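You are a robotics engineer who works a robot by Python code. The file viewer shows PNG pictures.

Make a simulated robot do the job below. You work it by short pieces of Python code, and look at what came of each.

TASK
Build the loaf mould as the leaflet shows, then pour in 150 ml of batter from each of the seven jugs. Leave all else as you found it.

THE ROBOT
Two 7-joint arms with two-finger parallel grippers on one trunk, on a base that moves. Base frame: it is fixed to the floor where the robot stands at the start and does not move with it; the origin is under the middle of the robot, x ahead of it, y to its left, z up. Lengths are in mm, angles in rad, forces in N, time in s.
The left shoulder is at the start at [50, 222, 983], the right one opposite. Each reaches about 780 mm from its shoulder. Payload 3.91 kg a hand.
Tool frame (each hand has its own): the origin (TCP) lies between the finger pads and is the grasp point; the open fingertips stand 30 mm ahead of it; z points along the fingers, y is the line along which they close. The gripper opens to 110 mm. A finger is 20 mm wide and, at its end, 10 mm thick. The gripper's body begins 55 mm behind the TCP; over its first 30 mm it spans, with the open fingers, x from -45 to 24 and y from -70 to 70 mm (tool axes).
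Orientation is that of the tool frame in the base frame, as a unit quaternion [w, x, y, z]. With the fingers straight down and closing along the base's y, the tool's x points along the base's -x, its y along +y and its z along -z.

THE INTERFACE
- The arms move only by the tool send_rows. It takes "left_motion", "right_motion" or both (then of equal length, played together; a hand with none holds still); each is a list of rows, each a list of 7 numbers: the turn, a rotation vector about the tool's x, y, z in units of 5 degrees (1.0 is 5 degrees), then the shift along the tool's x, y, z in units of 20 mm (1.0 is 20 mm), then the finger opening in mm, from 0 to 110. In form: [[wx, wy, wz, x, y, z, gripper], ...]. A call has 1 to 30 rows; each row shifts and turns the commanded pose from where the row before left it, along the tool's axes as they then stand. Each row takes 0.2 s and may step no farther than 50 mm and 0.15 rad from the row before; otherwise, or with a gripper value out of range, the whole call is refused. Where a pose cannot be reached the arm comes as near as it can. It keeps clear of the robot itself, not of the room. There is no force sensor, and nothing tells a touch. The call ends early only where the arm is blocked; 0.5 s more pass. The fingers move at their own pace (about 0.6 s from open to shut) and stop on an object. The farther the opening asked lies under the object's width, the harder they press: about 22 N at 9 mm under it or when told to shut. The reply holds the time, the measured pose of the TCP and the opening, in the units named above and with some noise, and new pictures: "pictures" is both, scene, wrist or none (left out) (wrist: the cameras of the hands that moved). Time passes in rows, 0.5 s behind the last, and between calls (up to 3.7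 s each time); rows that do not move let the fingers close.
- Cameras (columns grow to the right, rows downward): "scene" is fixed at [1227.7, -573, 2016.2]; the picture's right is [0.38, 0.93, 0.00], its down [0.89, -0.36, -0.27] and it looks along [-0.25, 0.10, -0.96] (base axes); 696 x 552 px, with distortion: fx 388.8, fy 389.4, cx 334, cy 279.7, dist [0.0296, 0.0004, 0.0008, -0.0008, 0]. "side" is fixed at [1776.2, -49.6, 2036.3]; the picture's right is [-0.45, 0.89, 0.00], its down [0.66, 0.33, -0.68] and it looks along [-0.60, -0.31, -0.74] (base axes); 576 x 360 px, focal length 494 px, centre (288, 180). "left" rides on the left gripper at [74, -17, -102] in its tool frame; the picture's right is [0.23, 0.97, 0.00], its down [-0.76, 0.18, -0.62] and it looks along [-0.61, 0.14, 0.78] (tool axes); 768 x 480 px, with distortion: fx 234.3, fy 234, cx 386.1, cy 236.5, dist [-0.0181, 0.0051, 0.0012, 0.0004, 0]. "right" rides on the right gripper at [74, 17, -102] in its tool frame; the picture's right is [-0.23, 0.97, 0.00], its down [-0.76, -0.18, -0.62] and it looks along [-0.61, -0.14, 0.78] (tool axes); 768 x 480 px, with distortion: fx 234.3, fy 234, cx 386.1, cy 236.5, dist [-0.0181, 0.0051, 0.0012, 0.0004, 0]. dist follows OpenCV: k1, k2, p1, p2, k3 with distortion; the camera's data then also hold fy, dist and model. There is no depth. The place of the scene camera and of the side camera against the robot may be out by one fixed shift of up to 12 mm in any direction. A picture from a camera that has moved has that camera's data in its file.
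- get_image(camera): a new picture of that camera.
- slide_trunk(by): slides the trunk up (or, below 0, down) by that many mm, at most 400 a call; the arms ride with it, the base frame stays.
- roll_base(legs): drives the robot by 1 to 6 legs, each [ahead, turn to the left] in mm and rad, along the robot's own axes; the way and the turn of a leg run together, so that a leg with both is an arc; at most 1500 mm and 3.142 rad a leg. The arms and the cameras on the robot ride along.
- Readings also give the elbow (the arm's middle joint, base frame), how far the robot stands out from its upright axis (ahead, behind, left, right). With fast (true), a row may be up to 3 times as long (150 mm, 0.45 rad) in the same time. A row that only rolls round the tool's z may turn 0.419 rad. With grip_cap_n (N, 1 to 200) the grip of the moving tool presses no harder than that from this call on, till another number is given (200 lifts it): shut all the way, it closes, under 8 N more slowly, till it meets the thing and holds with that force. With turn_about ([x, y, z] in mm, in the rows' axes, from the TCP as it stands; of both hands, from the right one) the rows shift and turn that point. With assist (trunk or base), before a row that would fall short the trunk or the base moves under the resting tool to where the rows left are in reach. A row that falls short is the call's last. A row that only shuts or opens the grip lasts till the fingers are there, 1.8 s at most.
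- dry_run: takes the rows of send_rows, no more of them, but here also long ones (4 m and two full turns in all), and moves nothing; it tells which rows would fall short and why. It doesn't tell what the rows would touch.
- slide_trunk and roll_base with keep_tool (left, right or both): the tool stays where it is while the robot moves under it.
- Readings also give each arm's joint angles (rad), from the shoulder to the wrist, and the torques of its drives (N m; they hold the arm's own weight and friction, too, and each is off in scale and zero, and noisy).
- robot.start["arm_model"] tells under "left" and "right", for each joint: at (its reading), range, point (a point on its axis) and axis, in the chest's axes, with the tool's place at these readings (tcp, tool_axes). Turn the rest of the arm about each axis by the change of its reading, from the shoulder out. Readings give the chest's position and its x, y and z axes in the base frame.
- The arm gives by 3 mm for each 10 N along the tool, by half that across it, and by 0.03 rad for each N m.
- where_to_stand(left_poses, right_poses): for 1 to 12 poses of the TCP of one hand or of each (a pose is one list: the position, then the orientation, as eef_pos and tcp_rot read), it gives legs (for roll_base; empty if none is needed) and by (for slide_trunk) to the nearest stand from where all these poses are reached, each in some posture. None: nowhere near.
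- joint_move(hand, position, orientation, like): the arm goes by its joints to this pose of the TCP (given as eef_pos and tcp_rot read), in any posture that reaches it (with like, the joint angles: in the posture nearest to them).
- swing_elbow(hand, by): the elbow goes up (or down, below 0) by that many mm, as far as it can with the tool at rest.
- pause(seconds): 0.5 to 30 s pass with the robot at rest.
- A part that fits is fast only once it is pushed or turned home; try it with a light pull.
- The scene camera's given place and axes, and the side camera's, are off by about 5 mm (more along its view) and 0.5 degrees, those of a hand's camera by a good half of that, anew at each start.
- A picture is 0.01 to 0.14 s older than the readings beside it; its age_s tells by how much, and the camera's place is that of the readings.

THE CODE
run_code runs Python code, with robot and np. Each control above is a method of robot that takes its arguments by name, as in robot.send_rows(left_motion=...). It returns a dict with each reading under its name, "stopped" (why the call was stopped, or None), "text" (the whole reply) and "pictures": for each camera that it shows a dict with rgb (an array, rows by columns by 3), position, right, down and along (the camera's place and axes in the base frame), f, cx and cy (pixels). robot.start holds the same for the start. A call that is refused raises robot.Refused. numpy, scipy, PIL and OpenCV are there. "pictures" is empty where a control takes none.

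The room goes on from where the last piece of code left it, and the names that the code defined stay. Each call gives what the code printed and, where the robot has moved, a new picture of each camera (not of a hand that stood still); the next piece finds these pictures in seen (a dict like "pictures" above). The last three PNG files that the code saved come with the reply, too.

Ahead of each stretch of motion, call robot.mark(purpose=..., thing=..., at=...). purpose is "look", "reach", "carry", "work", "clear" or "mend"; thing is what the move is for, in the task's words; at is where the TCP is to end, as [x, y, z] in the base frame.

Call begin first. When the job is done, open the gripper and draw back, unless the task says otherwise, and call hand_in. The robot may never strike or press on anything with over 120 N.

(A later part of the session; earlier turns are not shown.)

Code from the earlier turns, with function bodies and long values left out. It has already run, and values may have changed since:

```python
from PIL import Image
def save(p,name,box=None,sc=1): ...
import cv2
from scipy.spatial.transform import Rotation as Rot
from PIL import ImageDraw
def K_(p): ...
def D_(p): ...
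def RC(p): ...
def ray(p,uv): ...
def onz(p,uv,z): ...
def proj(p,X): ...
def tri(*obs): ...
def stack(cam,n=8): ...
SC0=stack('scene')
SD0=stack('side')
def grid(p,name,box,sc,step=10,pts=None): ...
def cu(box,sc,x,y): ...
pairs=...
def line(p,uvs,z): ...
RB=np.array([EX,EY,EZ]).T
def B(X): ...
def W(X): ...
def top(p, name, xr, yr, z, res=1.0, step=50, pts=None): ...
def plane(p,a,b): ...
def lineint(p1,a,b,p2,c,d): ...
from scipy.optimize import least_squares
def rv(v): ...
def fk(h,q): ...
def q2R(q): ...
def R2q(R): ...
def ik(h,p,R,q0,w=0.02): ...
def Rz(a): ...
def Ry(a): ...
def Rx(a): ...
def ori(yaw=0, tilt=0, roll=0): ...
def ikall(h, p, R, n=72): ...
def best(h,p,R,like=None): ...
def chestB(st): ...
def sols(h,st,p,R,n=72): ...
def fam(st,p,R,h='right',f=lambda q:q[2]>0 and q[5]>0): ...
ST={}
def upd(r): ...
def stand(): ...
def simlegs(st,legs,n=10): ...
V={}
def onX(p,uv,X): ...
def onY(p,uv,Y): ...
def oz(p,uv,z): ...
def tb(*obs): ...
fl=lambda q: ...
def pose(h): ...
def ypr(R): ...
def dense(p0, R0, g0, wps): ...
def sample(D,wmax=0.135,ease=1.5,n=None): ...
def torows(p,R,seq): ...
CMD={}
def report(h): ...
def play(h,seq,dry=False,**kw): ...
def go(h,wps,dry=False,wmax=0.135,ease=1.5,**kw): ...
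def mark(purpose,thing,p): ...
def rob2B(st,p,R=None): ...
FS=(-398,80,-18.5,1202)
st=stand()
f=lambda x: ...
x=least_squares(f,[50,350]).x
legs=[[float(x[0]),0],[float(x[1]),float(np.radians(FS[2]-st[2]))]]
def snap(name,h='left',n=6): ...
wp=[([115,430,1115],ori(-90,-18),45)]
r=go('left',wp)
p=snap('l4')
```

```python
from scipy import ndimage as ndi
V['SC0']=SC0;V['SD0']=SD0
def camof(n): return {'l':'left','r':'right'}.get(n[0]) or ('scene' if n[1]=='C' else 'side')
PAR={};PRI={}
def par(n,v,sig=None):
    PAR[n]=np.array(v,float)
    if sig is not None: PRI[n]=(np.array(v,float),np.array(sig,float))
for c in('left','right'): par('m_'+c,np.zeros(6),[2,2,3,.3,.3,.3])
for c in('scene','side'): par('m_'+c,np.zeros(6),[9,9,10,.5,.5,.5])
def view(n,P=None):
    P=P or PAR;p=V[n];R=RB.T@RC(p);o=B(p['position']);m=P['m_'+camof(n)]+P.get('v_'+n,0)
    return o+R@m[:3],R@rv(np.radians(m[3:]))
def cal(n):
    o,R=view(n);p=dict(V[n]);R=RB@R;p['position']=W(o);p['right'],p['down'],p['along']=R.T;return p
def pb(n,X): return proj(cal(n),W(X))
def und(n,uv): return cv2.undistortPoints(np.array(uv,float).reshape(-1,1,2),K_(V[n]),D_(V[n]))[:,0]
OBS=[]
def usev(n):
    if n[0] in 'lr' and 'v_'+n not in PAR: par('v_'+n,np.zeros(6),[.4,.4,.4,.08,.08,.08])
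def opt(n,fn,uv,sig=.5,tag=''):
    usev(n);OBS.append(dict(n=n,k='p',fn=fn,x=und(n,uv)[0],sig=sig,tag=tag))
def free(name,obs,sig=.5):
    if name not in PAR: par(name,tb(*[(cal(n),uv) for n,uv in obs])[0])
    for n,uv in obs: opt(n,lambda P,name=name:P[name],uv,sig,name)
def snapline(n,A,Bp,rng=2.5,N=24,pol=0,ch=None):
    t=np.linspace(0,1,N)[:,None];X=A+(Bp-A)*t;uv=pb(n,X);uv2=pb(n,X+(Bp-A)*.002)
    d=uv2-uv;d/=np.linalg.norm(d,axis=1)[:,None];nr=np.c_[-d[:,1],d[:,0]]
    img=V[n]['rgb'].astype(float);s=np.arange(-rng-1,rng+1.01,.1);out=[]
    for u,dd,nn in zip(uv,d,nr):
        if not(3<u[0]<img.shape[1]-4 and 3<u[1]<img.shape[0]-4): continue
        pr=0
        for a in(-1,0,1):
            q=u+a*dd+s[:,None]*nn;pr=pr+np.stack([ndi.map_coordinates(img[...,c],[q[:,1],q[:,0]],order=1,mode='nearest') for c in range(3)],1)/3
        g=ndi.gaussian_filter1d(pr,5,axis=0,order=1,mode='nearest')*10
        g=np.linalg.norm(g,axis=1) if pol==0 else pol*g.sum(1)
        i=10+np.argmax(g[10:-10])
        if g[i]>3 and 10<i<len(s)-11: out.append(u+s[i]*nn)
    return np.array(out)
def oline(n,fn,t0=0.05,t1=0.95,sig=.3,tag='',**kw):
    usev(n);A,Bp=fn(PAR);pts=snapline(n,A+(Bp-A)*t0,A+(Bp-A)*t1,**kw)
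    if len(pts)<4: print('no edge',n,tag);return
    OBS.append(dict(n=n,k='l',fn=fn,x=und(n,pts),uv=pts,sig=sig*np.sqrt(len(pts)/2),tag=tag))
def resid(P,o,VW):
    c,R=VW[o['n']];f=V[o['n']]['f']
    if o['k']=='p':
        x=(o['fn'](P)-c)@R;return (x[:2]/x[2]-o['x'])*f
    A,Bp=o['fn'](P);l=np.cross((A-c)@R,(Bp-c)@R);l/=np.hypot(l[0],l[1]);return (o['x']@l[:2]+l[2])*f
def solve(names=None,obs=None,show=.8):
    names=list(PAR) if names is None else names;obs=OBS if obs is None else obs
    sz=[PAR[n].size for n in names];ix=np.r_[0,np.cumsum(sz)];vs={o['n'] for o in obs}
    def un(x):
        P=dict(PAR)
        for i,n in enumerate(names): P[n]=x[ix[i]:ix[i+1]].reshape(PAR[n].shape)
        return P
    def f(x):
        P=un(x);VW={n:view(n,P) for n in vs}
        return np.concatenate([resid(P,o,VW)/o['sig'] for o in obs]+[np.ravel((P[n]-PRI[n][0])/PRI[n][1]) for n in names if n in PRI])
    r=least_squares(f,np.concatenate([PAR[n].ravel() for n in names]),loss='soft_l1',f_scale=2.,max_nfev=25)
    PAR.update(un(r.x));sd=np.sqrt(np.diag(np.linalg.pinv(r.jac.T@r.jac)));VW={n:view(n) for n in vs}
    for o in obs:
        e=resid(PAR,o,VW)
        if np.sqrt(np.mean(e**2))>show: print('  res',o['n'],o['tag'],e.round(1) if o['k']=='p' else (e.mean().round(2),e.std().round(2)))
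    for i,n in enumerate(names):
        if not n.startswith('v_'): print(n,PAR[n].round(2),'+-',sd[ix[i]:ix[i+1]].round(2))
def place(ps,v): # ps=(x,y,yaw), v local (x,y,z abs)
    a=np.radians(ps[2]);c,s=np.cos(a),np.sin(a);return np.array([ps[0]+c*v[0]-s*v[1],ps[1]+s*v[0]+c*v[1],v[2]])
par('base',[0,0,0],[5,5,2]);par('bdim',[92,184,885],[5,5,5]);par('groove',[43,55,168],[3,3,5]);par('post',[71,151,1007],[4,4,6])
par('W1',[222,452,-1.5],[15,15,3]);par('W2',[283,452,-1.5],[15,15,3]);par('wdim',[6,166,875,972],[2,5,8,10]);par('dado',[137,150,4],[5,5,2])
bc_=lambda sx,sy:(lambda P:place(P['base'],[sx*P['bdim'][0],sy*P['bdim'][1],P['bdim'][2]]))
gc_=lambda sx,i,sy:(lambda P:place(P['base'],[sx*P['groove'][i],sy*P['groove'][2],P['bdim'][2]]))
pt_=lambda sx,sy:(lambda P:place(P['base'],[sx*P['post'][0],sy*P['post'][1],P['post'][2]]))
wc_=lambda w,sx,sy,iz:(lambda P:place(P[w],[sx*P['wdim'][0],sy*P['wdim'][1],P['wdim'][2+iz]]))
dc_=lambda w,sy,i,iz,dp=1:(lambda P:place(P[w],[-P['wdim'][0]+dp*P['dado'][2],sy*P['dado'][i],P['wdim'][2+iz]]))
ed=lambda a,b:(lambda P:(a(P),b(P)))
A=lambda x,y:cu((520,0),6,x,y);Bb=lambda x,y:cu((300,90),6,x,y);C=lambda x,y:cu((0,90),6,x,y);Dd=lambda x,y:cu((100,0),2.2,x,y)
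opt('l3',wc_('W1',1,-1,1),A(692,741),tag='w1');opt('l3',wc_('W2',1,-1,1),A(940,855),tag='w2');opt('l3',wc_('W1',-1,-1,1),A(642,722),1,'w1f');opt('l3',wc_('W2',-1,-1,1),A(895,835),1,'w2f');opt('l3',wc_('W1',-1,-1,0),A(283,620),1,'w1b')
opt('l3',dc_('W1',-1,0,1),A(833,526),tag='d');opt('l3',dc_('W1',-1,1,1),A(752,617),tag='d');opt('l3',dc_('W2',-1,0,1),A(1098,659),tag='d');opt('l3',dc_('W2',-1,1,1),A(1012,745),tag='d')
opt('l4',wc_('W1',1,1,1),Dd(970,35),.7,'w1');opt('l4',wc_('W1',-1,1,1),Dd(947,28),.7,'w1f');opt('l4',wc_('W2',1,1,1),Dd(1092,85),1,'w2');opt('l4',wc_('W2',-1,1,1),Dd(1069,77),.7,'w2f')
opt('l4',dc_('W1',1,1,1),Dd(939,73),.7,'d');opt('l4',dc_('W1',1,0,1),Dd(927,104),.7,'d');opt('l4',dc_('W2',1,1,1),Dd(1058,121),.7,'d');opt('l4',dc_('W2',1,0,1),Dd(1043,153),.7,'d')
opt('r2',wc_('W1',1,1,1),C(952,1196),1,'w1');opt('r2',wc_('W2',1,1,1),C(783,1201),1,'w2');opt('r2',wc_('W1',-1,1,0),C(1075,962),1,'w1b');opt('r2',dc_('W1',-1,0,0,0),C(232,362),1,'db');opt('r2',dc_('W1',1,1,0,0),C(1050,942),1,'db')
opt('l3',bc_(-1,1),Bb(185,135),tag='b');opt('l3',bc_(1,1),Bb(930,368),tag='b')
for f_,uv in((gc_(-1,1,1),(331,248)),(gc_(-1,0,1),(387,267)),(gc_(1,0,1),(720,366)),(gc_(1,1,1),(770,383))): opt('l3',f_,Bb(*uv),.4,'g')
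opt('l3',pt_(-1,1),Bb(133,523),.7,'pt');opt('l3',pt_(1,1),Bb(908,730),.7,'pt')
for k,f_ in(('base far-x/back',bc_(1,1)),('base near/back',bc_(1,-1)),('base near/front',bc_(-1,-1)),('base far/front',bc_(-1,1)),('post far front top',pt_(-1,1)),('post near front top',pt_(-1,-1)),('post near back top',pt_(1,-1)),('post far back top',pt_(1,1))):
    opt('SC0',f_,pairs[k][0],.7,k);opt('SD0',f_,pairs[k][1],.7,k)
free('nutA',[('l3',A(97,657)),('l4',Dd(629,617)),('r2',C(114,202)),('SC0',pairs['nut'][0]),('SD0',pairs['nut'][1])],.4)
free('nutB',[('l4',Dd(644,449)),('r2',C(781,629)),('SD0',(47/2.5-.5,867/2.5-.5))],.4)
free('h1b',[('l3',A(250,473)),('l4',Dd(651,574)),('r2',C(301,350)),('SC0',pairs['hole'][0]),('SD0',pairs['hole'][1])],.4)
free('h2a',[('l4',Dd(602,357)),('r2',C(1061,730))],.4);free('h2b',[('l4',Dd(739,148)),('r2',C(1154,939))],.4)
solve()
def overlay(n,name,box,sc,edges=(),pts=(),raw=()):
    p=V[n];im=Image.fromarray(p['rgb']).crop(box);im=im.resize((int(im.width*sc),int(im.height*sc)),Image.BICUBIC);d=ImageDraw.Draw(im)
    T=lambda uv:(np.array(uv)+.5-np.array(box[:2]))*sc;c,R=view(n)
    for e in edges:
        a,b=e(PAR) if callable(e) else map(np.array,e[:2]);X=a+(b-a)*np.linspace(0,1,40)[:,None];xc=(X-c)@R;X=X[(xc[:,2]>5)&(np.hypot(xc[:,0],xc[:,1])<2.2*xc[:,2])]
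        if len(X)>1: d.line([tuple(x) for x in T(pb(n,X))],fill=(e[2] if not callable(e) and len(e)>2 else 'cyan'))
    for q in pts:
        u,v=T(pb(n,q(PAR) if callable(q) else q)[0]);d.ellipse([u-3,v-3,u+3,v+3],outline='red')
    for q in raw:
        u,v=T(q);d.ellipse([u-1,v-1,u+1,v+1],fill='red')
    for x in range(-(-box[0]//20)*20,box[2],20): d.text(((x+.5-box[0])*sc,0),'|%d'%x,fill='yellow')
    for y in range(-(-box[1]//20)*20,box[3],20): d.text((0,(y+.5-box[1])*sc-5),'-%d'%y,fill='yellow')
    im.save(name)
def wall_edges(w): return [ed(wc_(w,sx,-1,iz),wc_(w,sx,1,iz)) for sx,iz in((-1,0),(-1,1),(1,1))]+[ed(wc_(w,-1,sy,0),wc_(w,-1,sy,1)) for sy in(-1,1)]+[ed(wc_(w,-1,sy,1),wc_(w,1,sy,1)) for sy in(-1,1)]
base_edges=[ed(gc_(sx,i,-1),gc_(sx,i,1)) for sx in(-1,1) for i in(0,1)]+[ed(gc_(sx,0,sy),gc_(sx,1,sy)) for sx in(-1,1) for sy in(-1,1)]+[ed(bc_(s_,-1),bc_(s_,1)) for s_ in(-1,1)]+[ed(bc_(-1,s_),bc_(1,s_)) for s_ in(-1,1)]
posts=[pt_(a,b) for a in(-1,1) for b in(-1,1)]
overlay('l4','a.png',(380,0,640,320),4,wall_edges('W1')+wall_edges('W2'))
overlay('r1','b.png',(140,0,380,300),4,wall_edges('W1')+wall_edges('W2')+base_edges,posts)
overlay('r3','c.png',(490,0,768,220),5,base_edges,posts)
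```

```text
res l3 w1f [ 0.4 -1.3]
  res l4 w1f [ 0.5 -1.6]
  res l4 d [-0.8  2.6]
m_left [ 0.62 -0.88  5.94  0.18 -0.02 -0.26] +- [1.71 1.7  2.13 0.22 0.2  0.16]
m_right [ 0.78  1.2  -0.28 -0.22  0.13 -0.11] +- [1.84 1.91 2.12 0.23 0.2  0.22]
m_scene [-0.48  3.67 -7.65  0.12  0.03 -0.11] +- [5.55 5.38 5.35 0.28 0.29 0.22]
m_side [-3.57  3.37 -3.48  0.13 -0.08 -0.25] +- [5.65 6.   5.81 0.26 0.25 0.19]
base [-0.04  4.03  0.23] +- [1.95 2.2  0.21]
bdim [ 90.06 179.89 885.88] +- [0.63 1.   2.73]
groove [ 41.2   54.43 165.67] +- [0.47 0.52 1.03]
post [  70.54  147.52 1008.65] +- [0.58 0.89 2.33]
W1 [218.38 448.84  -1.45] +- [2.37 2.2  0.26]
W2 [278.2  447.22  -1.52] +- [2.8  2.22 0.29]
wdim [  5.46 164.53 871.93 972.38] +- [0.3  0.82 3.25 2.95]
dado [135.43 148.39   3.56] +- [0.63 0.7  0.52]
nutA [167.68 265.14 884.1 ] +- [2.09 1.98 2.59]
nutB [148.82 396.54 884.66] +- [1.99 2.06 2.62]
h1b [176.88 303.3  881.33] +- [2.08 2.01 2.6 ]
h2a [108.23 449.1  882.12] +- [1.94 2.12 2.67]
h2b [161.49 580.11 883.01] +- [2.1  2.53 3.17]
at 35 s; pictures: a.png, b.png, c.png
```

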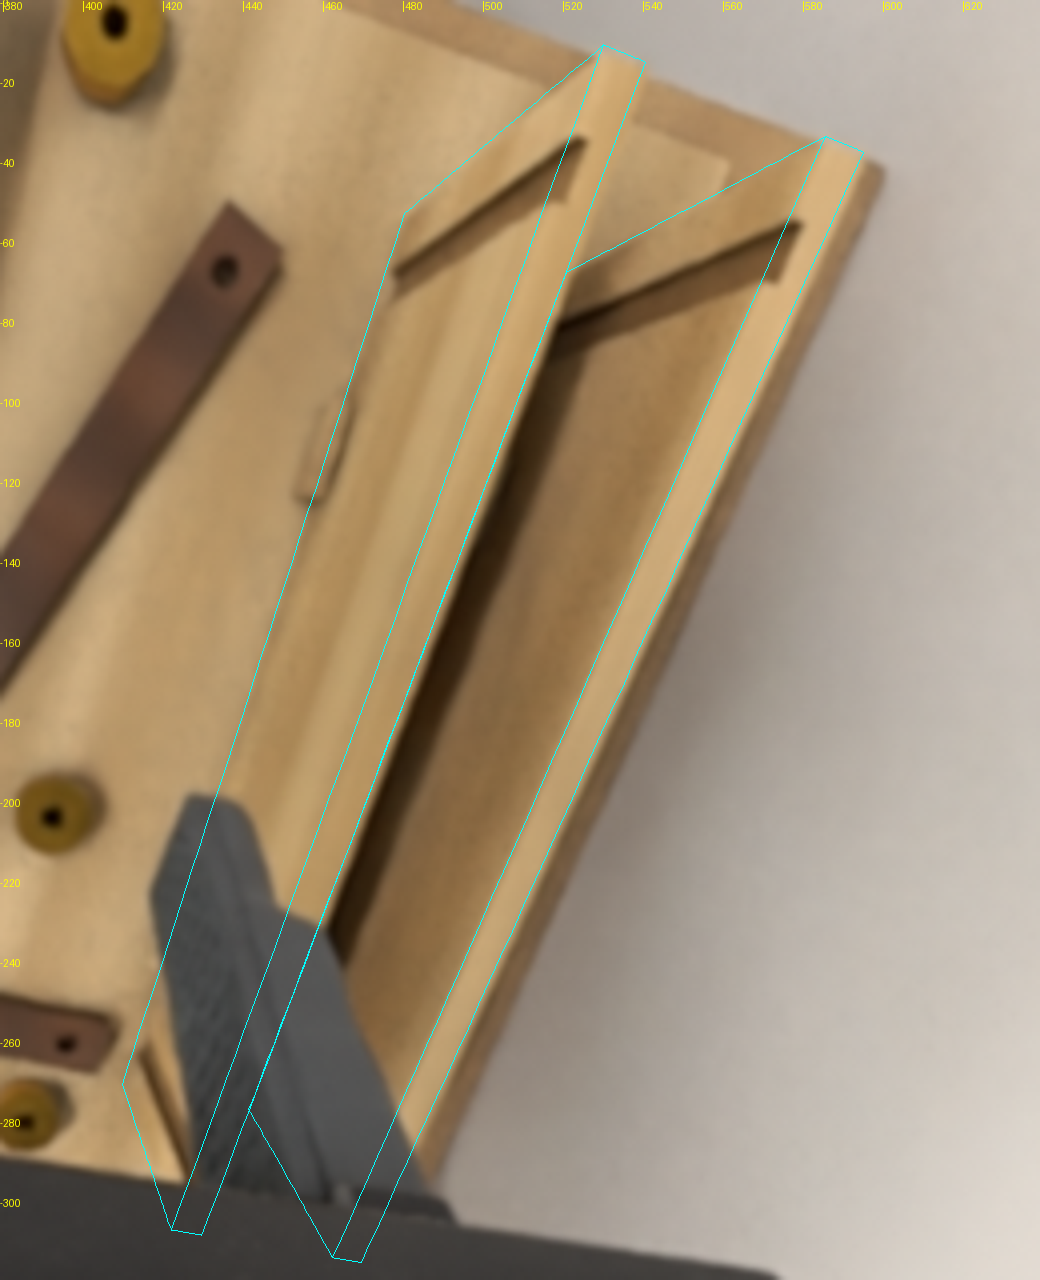

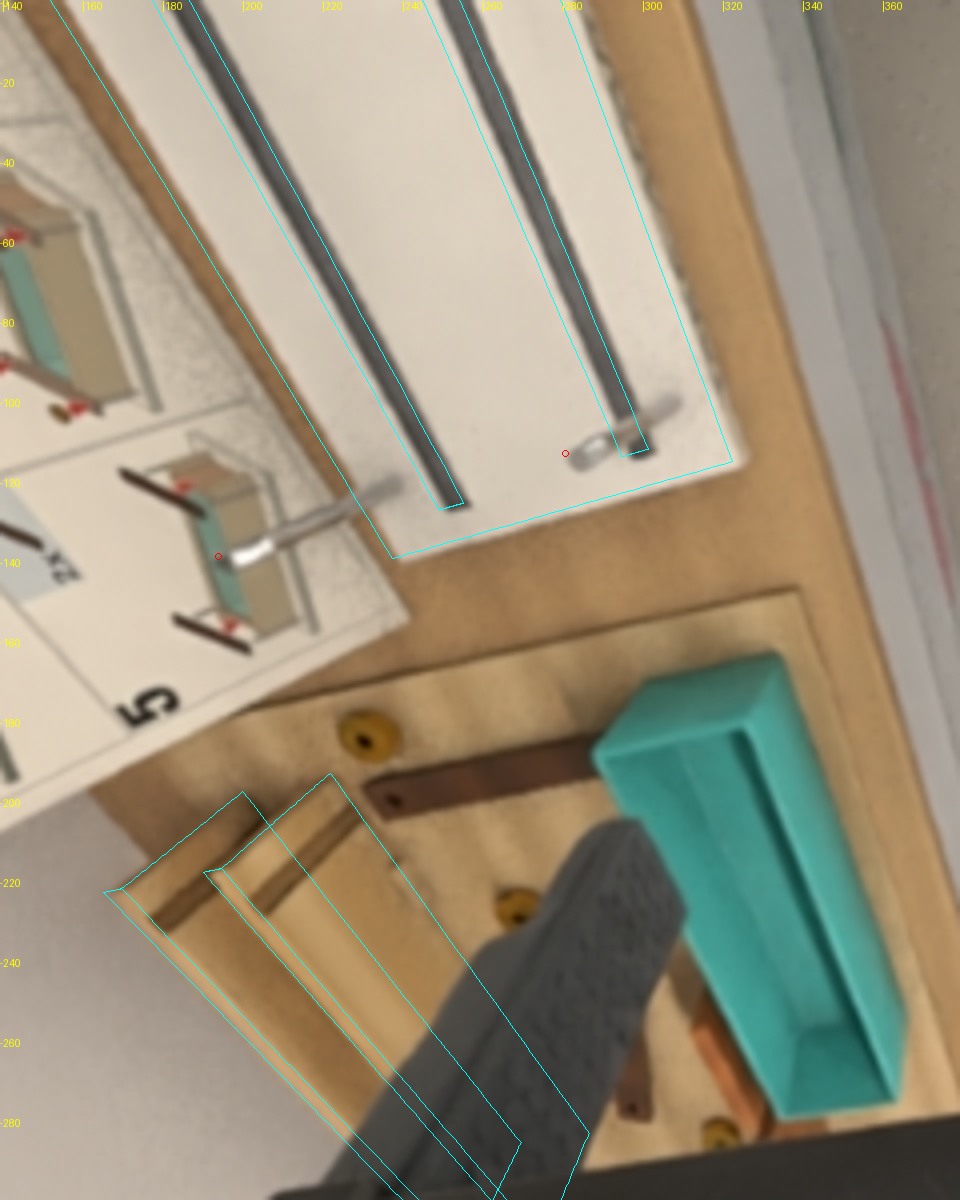

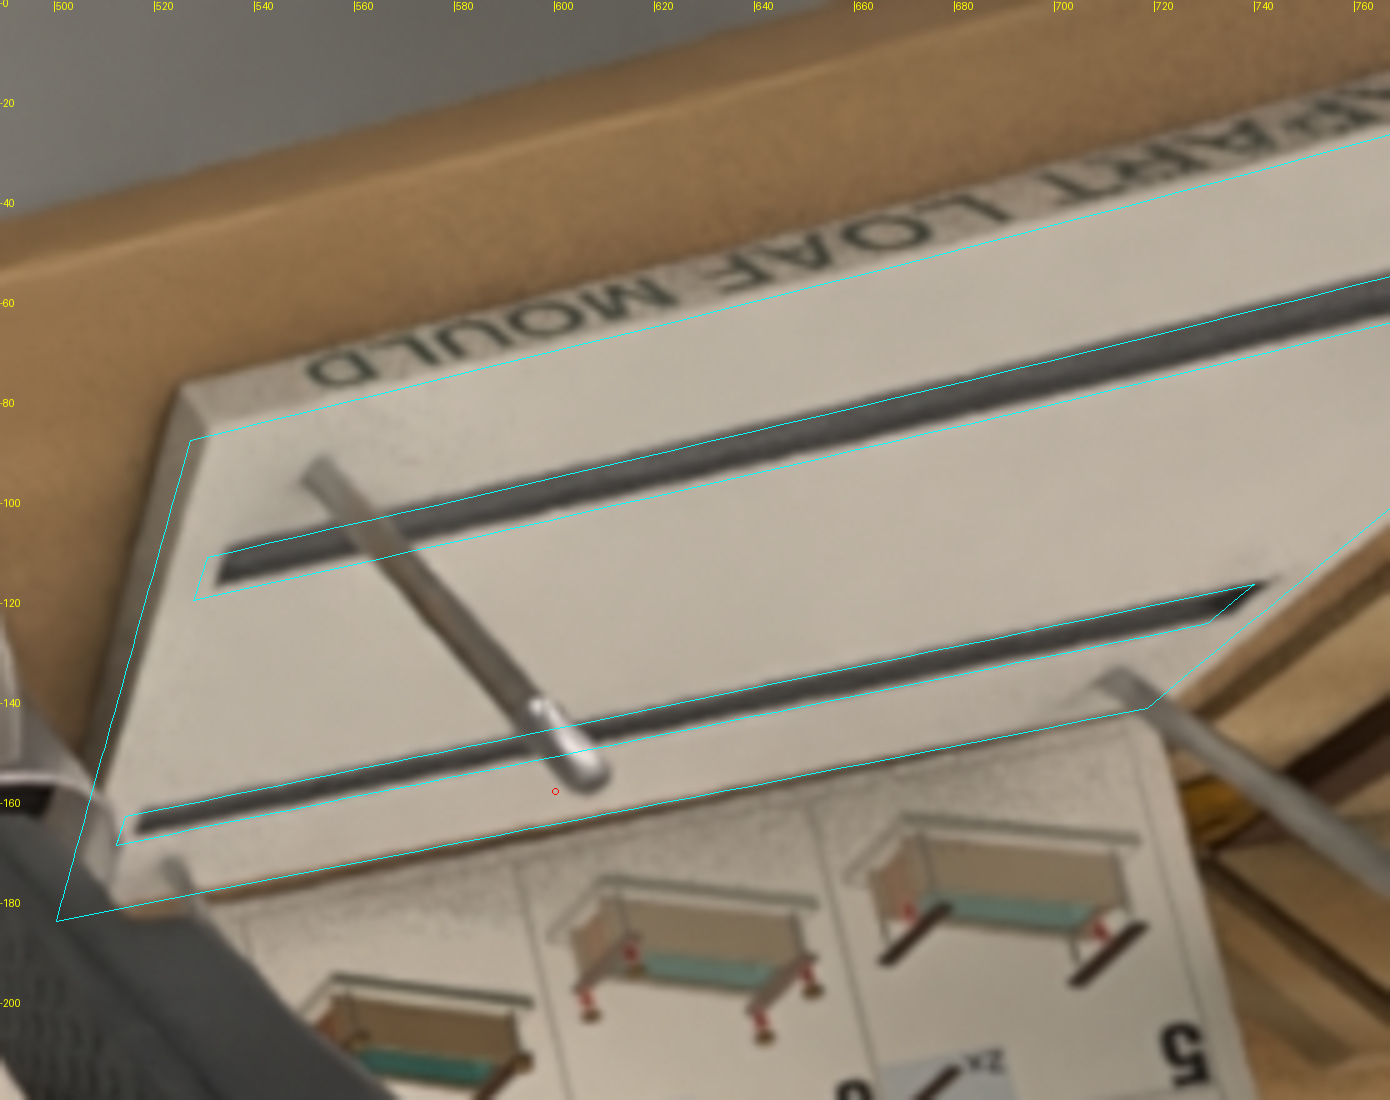

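```python
OBS[:]=[o for o in OBS if not(o['tag'] in('w1f','d') and o['n']=='l4') and o['tag']!='w1f']
R1_=lambda x,y:cu((140,0),4,x,y);R3_=lambda x,y:cu((490,0),5,x,y)
for f_,uv in((bc_(1,1),(399,564)),(gc_(1,1,1),(447,513)),(gc_(1,0,1),(473,507)),(gc_(-1,0,1),(631,460)),(gc_(-1,1,1),(657,453)),(pt_(1,1),(228,560)),(pt_(-1,1),(580,460)),(dc_('W1',-1,0,1),(262,922)),(dc_('W2',-1,0,1),(164,939)),(wc_('W2',1,-1,1),(104,894)),(wc_('W1',1,-1,1),(206,874))): opt('r1',f_,R1_(*uv),.6,'r1')
free('nutA',[('r1',R1_(365,740))],.4);free('h1b',[('r1',R1_(394,800))],.4);free('h2b',[('r1',R1_(633,1108))],.4)
for f_,uv in((bc_(-1,-1),(210,432)),(gc_(-1,1,-1),(227,546)),(gc_(-1,0,-1),(215,586)),(gc_(1,0,-1),(140,808)),(gc_(1,1,-1),(135,836)),(gc_(1,0,1),(1277,577)),(pt_(-1,-1),(590,775))): opt('r3',f_,R3_(*uv),.6,'r3')
L4=lambda x,y:cu((380,0),4,x,y)
for f_,uv in((dc_('W1',1,1,1),(589,137)),(dc_('W1',1,0,1),(566,205)),(dc_('W2',1,1,1),(805,222)),(dc_('W2',1,0,1),(777,285))): opt('l4',f_,L4(*uv),.5,'d')
solve(show=1.)
def fing(n,g=None):
    p,R=V[n]['tcp'];g=g or V[n]['grip'];T=lambda *v:p+R@np.array(v);E=[]
    for s_ in(-1,1):
        y=s_*g/2
        E+=[(T(10,y,30),T(10,y,-45)),(T(-10,y,30),T(-10,y,-45)),(T(10,y,30),T(-10,y,30)),(T(10,y,30),T(10,y+s_*10,30)),(T(10,y+s_*10,30),T(10,y+s_*10,0))]
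    return E
V['l3']['grip']=109.9
overlay('l4','a.png',(270,165,500,315),6,fing('l4'))
overlay('l3','b.png',(170,150,570,330),3.7,fing('l3'))
overlay('r3','c.png',(490,0,768,220),5,base_edges,posts)
```

```text
m_left [-0.37 -2.58  4.93  0.17  0.02 -0.13] +- [1.57 1.51 1.61 0.19 0.18 0.14]
m_right [-1.56  1.47  1.32 -0.17  0.2  -0.09] +- [1.28 1.49 1.24 0.16 0.13 0.11]
m_scene [ 0.77  5.07 -7.32  0.08  0.09  0.01] +- [5.48 4.86 4.59 0.27 0.28 0.18]
m_side [-4.68  5.71 -4.03  0.11 -0.03 -0.13] +- [5.22 5.91 4.62 0.26 0.24 0.16]
base [-1.66  6.17  0.09] +- [1.41 1.04 0.15]
bdim [ 89.73 179.96 885.89] +- [0.46 0.64 1.89]
groove [ 41.31  54.31 165.42] +- [0.35 0.37 0.59]
post [  70.78  147.27 1008.34] +- [0.4  0.56 1.72]
W1 [219.14 450.71  -1.48] +- [2.09 1.84 0.21]
W2 [279.42 449.01  -1.48] +- [2.43 1.91 0.23]
wdim [  5.69 165.07 870.71 970.75] +- [0.36 0.65 2.5  2.26]
dado [135.06 148.55   3.98] +- [0.49 0.56 0.64]
nutA [166.61 266.67 884.31] +- [1.76 1.5  1.94]
nutB [148.15 397.89 884.49] +- [1.77 1.67 2.05]
h1b [175.94 304.82 881.5 ] +- [1.78 1.56 1.96]
h2a [107.67 450.47 881.87] +- [1.74 1.72 2.11]
h2b [161.2  581.86 882.22] +- [1.95 2.1  2.42]
at 35 s; pictures: a.png, b.png, c.png
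```

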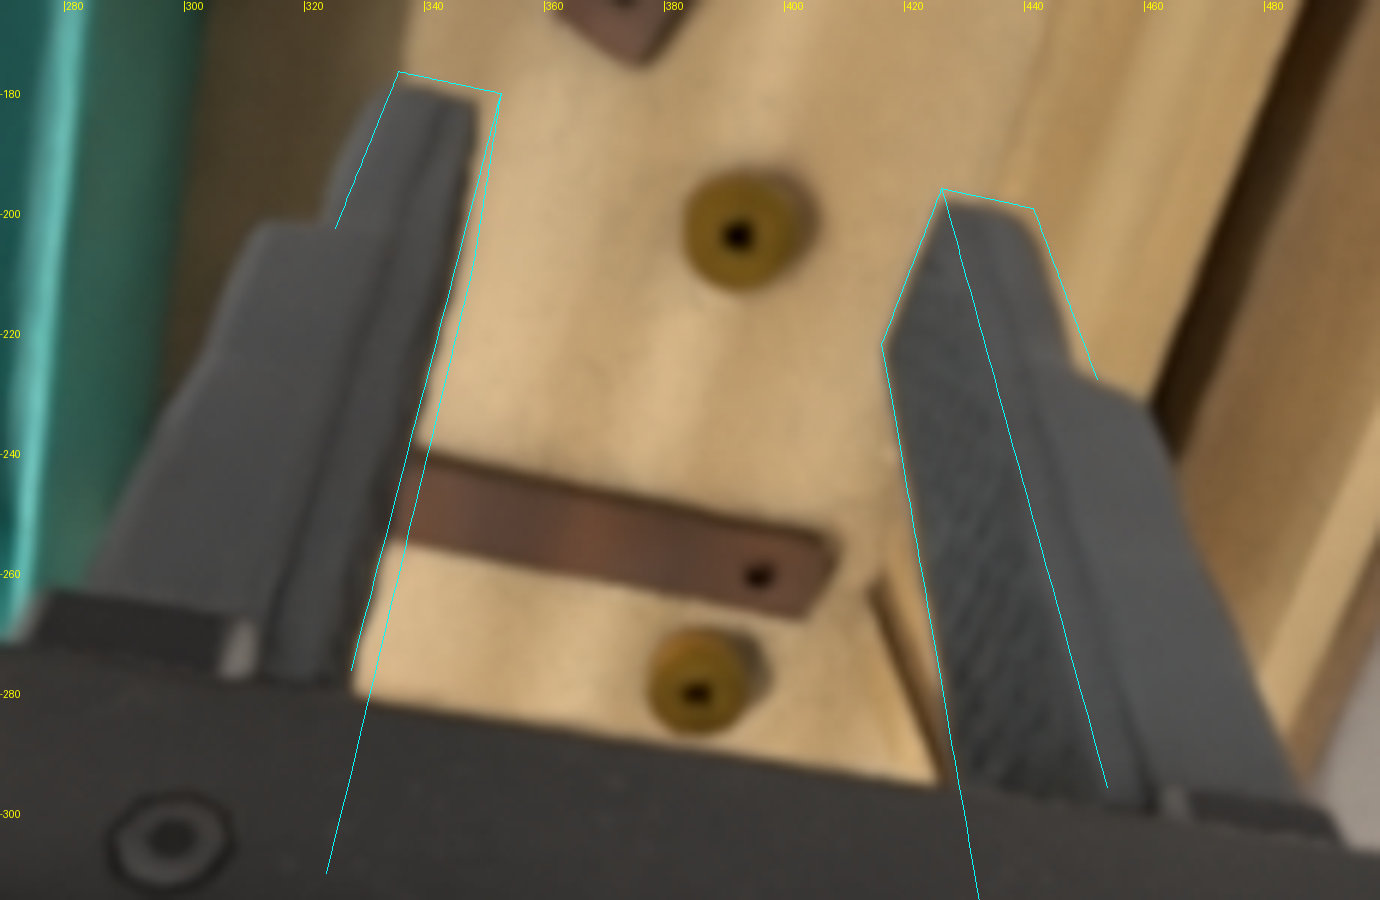

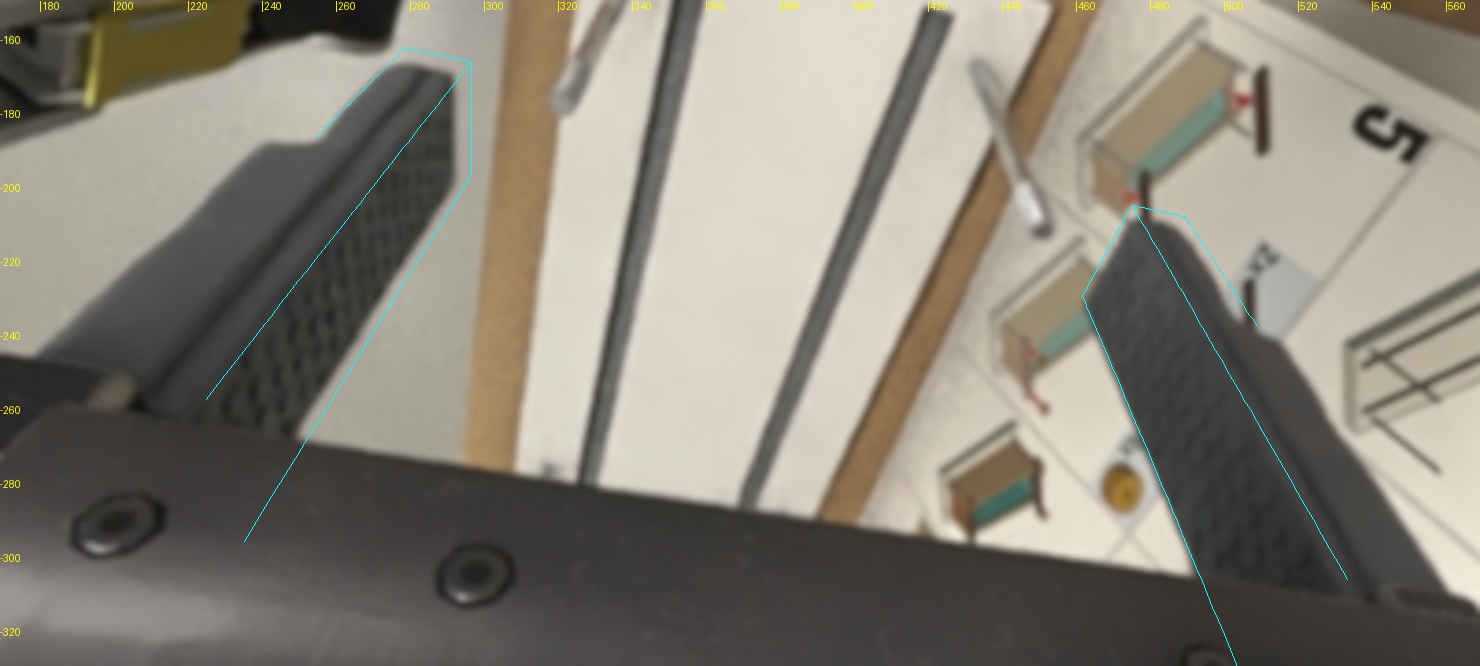

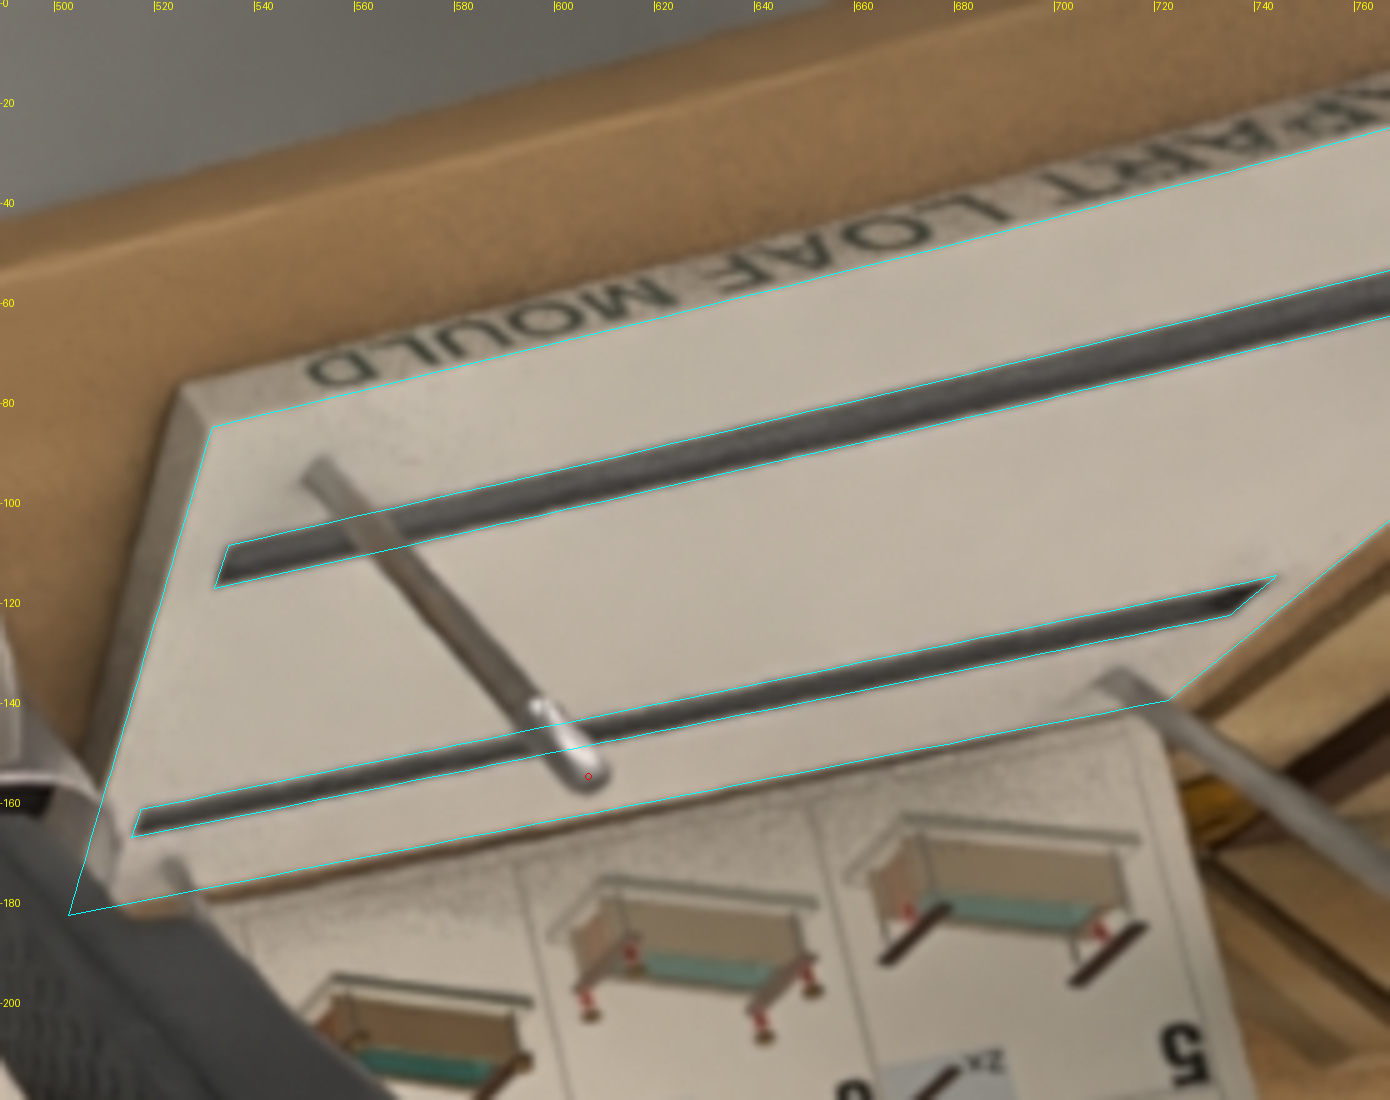

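```python
def camtool(n):
    p,R=V[n]['tcp'];return R.T@(B(V[n]['position'])-p),R.T@RB.T@RC(V[n])
for n in('l3','l4','r3'): print(n,camtool(n)[0],camtool(n)[1].T.round(4).tolist())
CT={'left':camtool('l4'),'right':camtool('r3')}
def toolview(name,src):
    o,R=CT[camof(src)];p=dict(V[src]);p['position']=W(o);p['right'],p['down'],p['along']=(RB@R).T;V[name]=p
def usev(n):
    if n[0] in 'lr' and n[1]!='T' and 'v_'+n not in PAR: par('v_'+n,np.zeros(6),[.4,.4,.4,.08,.08,.08])
toolview('lT110','l3');toolview('lT45','l4');toolview('rT110','r3')
grid(V['l4'],'a.png',(170,270,330,330),8,10);grid(V['l4'],'b.png',(470,305,630,365),8,10)
im=Image.new('RGB',(1280,1920))
grid(V['r3'],'c.png',(180,290,340,350),8,10);grid(V['r3'],'d.png',(440,255,600,315),8,10)
for i,f in enumerate('abcd'): im.paste(Image.open(f+'.png'),(0,480*i))
im.resize((960,1440)).save('e.png')
import os
for f in 'abcd': os.remove(f+'.png')
```

```text
l3 [  72.06  -16.55 -103.92] [[0.2273, 0.9738, 0.0014], [-0.7621, 0.1788, -0.6223], [-0.6062, 0.1404, 0.7828]]
l4 [  73.38  -17.36 -103.81] [[0.2271, 0.9739, 0.0009], [-0.7614, 0.1781, -0.6234], [-0.6073, 0.1409, 0.7819]]
r3 [  73.55   18.65 -101.46] [[-0.2267, 0.974, 0.0002], [-0.7624, -0.1773, -0.6223], [-0.6061, -0.1412, 0.7828]]
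at 35 s; pictures: e.png
```

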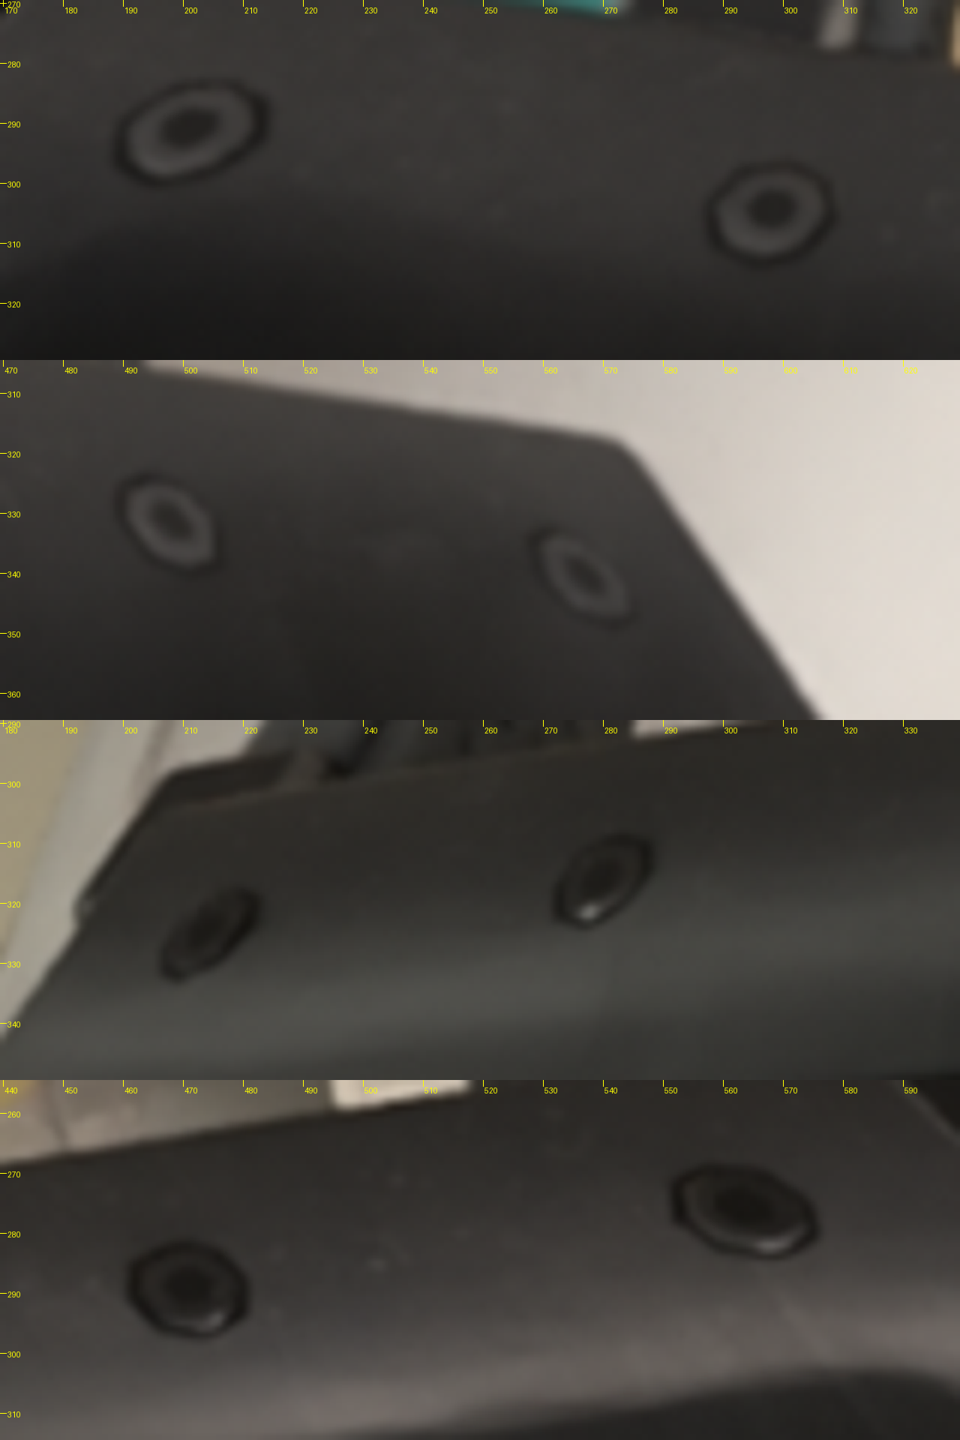

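```python
LOG=[]
for i in range(5):
    upd(robot.pause(seconds=0.5));row=[]
    for h in('left','right'):
        p=robot.get_image(camera=h)['pictures'][h];tp,tR=pose(h)
        row+=[tp,tR,B(p['position']),RB.T@RC(p)]
    LOG.append(row)
    print(row[0],ypr(row[1]),'cam',row[2],np.degrees(Rot.from_matrix(row[3]@LOG[0][3].T).as_rotvec()),'|',row[4],'cam',row[6],np.degrees(Rot.from_matrix(row[7]@LOG[0][7].T).as_rotvec()))
print('l4',B(V['l4']['position']),'r3',B(V['r3']['position']),CMD['left'][0])
for h,k in(('left',0),('right',4)):
    o=np.array([r[k+1].T@(r[k+2]-r[k]) for r in LOG]);print(o.mean(0),o.std(0))
```

```text
[ 114.65  429.32 1114.3 ] [-89.83  18.01   0.05] cam [  97.11  466.86 1235.7 ] [0. 0. 0.] | [-177.83 -363.78 1119.3 ] cam [-281.59 -344.87 1189.5 ] [0. 0. 0.]
[ 114.65  429.32 1114.3 ] [-89.83  18.01   0.05] cam [  97.08  466.96 1235.7 ] [-0.01  0.    0.01] | [-177.83 -363.78 1119.3 ] cam [-281.59 -344.87 1189.5 ] [ 0.   -0.01  0.  ]
[ 114.65  429.32 1114.3 ] [-89.83  18.01   0.05] cam [  97.08  466.96 1235.7 ] [-0.01 -0.    0.01] | [-177.73 -363.75 1119.3 ] cam [-281.59 -344.87 1189.5 ] [ 0.   -0.01  0.  ]
[ 114.68  429.23 1114.4 ] [-89.83  18.01   0.05] cam [  97.11  466.86 1235.7 ] [-0. -0. -0.] | [-177.73 -363.75 1119.3 ] cam [-281.59 -344.87 1189.5 ] [ 0.   -0.01  0.  ]
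[ 114.68  429.23 1114.3 ] [-89.83  18.01   0.05] cam [  97.11  466.86 1235.7 ] [-0.01 -0.   -0.  ] | [-177.83 -363.78 1119.3 ] cam [-281.59 -344.87 1189.5 ] [ 0. -0.  0.]
l4 [  97.21  466.9  1235.7 ] r3 [-281.59 -344.87 1189.5 ] [ 115.  430. 1115.]
[  73.36  -17.35 -103.8 ] [0.03 0.01 0.04]
[  73.59   18.63 -101.48] [0.04 0.02 0.02]
at 37 s; pictures: scene, side
```

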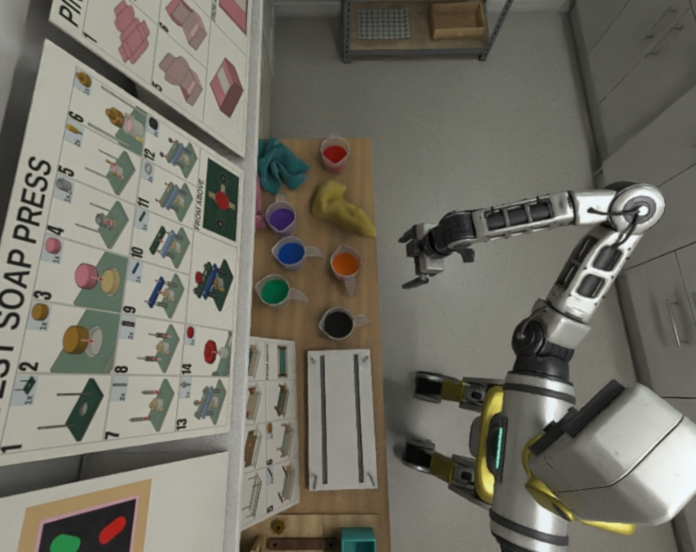

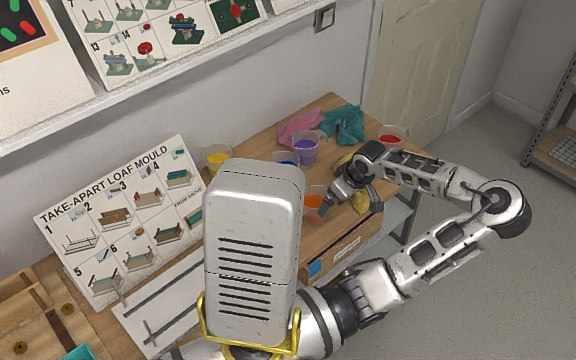

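```python
def orth(M): U,_,Vt=np.linalg.svd(M);return U@Vt
Rl=orth(np.array([[0.2273,0.9738,0],[-0.762,0.178,-0.6227],[-0.6065,0.1415,0.7824]]).T)
Rr=orth(np.array([[-0.2273,0.9738,0],[-0.762,-0.178,-0.6227],[-0.6065,-0.1415,0.7824]]).T)
CT={'left':(np.array([73.6,-17.2,-102.2]),Rl),'right':(np.array([73.6,17.2,-102.2]),Rr)}
toolview('lT110','l3');toolview('lT45','l4');toolview('rT110','r3')
def fuse(n,cmd=None):
    p=V[n];h=camof(n);o,Rm=CT[h]
    if 'raw' not in p: p['raw']=(B(p['position']),RB.T@RC(p))
    c,Rc=p['raw'];Rt=Rc@Rm.T;L=[p['tcp'],(c-Rt@o,Rt)]+([cmd] if cmd is not None else [])
    R=orth(sum(x[1] for x in L));t=np.mean([x[0] for x in L],0);p['ftcp']=(t,R);p['three']=L
    p['position']=W(t+R@o);p['right'],p['down'],p['along']=(RB@R@Rm).T
fuse('l3');fuse('r3');fuse('l4',CMD['left'])
def usev(n):
    if n[0] in 'lr' and n[1]!='T' and 'v_'+n not in PAR: par('v_'+n,np.zeros(6),[.5,.5,.5,.08,.08,.08])
par('screw',[23,-62,27,52],[3,5,5,5]);par('fing',[10,30,0],[.3,.4,.3])
sc_=lambda s_,i:(lambda P:np.array([P['screw'][0],s_*P['screw'][2+i],P['screw'][1]]))
for n,L in(('lT45',[(201.2,290.6),(298.0,304.1),(497.8,331.4),(566.6,340.4)]),('rT110',[(214.0,324.9),(280.2,315.6),(471.0,288.6),(563.8,275.4)])):
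    for f_,uv in zip((sc_(-1,1),sc_(-1,0),sc_(1,0),sc_(1,1)),L): opt(n,f_,uv,.3,'screw')
fp_=lambda sx,s_,g,z:(lambda P:np.array([sx*P['fing'][0],s_*(g/2+P['fing'][2]),P['fing'][1] if z is None else z]))
tip_=lambda s_,g,d:(lambda P:np.array([P['fing'][0],s_*(g/2+d),P['fing'][1]]))
PAR['m_left'][:3]=[1,0,3]
def addfing(n,g,sides,rng):
    for s_ in sides:
        oline(n,ed(fp_(-1,s_,g,26),fp_(-1,s_,g,-20)),rng=rng,tag='fing long')
        oline(n,ed(fp_(-1,s_,g,None),fp_(1,s_,g,None)),.2,.8,rng=rng,tag='fing tip',N=10)
    for s_ in(-1,1): oline(n,ed(tip_(s_,g,2),tip_(s_,g,6)),rng=rng,tag='fing end',N=6,sig=.5)
addfing('lT110',110,(-1,1),4);addfing('lT45',45.3,(1,),4)
p=dict(V['r1']);V['r1']['tcp']=None;toolview('rT110b','r1');addfing('rT110b',110,(-1,1),4)
solve(show=.6)
def fedges(g): return [ed(fp_(-1,s_,g,None),fp_(-1,s_,g,-45)) for s_ in(-1,1)]+[ed(fp_(-1,s_,g,None),fp_(1,s_,g,None)) for s_ in(-1,1)]+[ed(tip_(s_,g,0),tip_(s_,g,10)) for s_ in(-1,1)]
raw=lambda n:[u for o in OBS if o['n']==n and o['k']=='l' for u in o['uv']]
overlay('lT110','a.png',(170,150,570,330),3.7,fedges(110),raw=raw('lT110'))
overlay('rT110b','b.png',(200,150,600,330),3.7,fedges(110),raw=raw('rT110b'))
```

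```text
no edge lT110 fing tip
  res l4 w1 [ 1.2 -0.1]
  res l4 w2f [ 0.5 -0.9]
  res r2 w1 [-1.3 -0.7]
  res r2 w2 [-1.4 -0.4]
  res r1 r1 [-0.6 -0.9]
  res r1 r1 [0.8 0.2]
  res r3 r3 [ 0.4 -1.1]
  res lT110 fing end (np.float64(-1.43), np.float64(2.5))
  res rT110b fing long (np.float64(-0.44), np.float64(1.42))
m_left [ 1.2  -2.34  5.12 -0.02 -0.21 -0.09] +- [0.21 0.34 0.62 0.1  0.08 0.05]
m_right [-1.42  0.6   2.46 -0.1   0.13 -0.06] +- [0.18 0.33 0.62 0.09 0.07 0.05]
m_scene [ 0.7   5.08 -7.3   0.12  0.09  0.04] +- [5.4  4.8  4.18 0.27 0.28 0.16]
m_side [-4.76  5.75 -4.01  0.1   0.   -0.07] +- [5.15 5.89 4.21 0.26 0.23 0.14]
base [-1.3   5.59  0.03] +- [0.58 0.47 0.11]
bdim [ 89.83 180.12 884.74] +- [0.42 0.45 1.07]
groove [ 41.37  54.36 165.54] +- [0.33 0.34 0.35]
post [  70.85  147.57 1007.27] +- [0.36 0.42 0.92]
W1 [219.63 449.86  -1.63] +- [1.32 0.82 0.18]
W2 [279.62 447.97  -1.61] +- [1.7  0.85 0.2 ]
wdim [  5.69 164.85 870.42 970.29] +- [0.36 0.57 2.   1.71]
dado [134.98 148.39   4.01] +- [0.42 0.49 0.63]
nutA [166.85 266.   883.89] +- [0.82 0.57 1.18]
nutB [148.72 397.34 883.92] +- [0.86 0.72 1.42]
h1b [176.25 304.07 881.02] +- [0.85 0.6  1.22]
h2a [108.4  450.02 881.2 ] +- [0.77 0.78 1.51]
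h2b [162.14 581.11 881.52] +- [0.94 1.13 1.86]
screw [ 23.76 -64.7   25.17  45.94] +- [0.41 0.63 0.16 0.28]
fing [ 9.72 29.62  0.93] +- [0.09 0.44 0.18]
at 37 s; pictures: a.png, b.png
```

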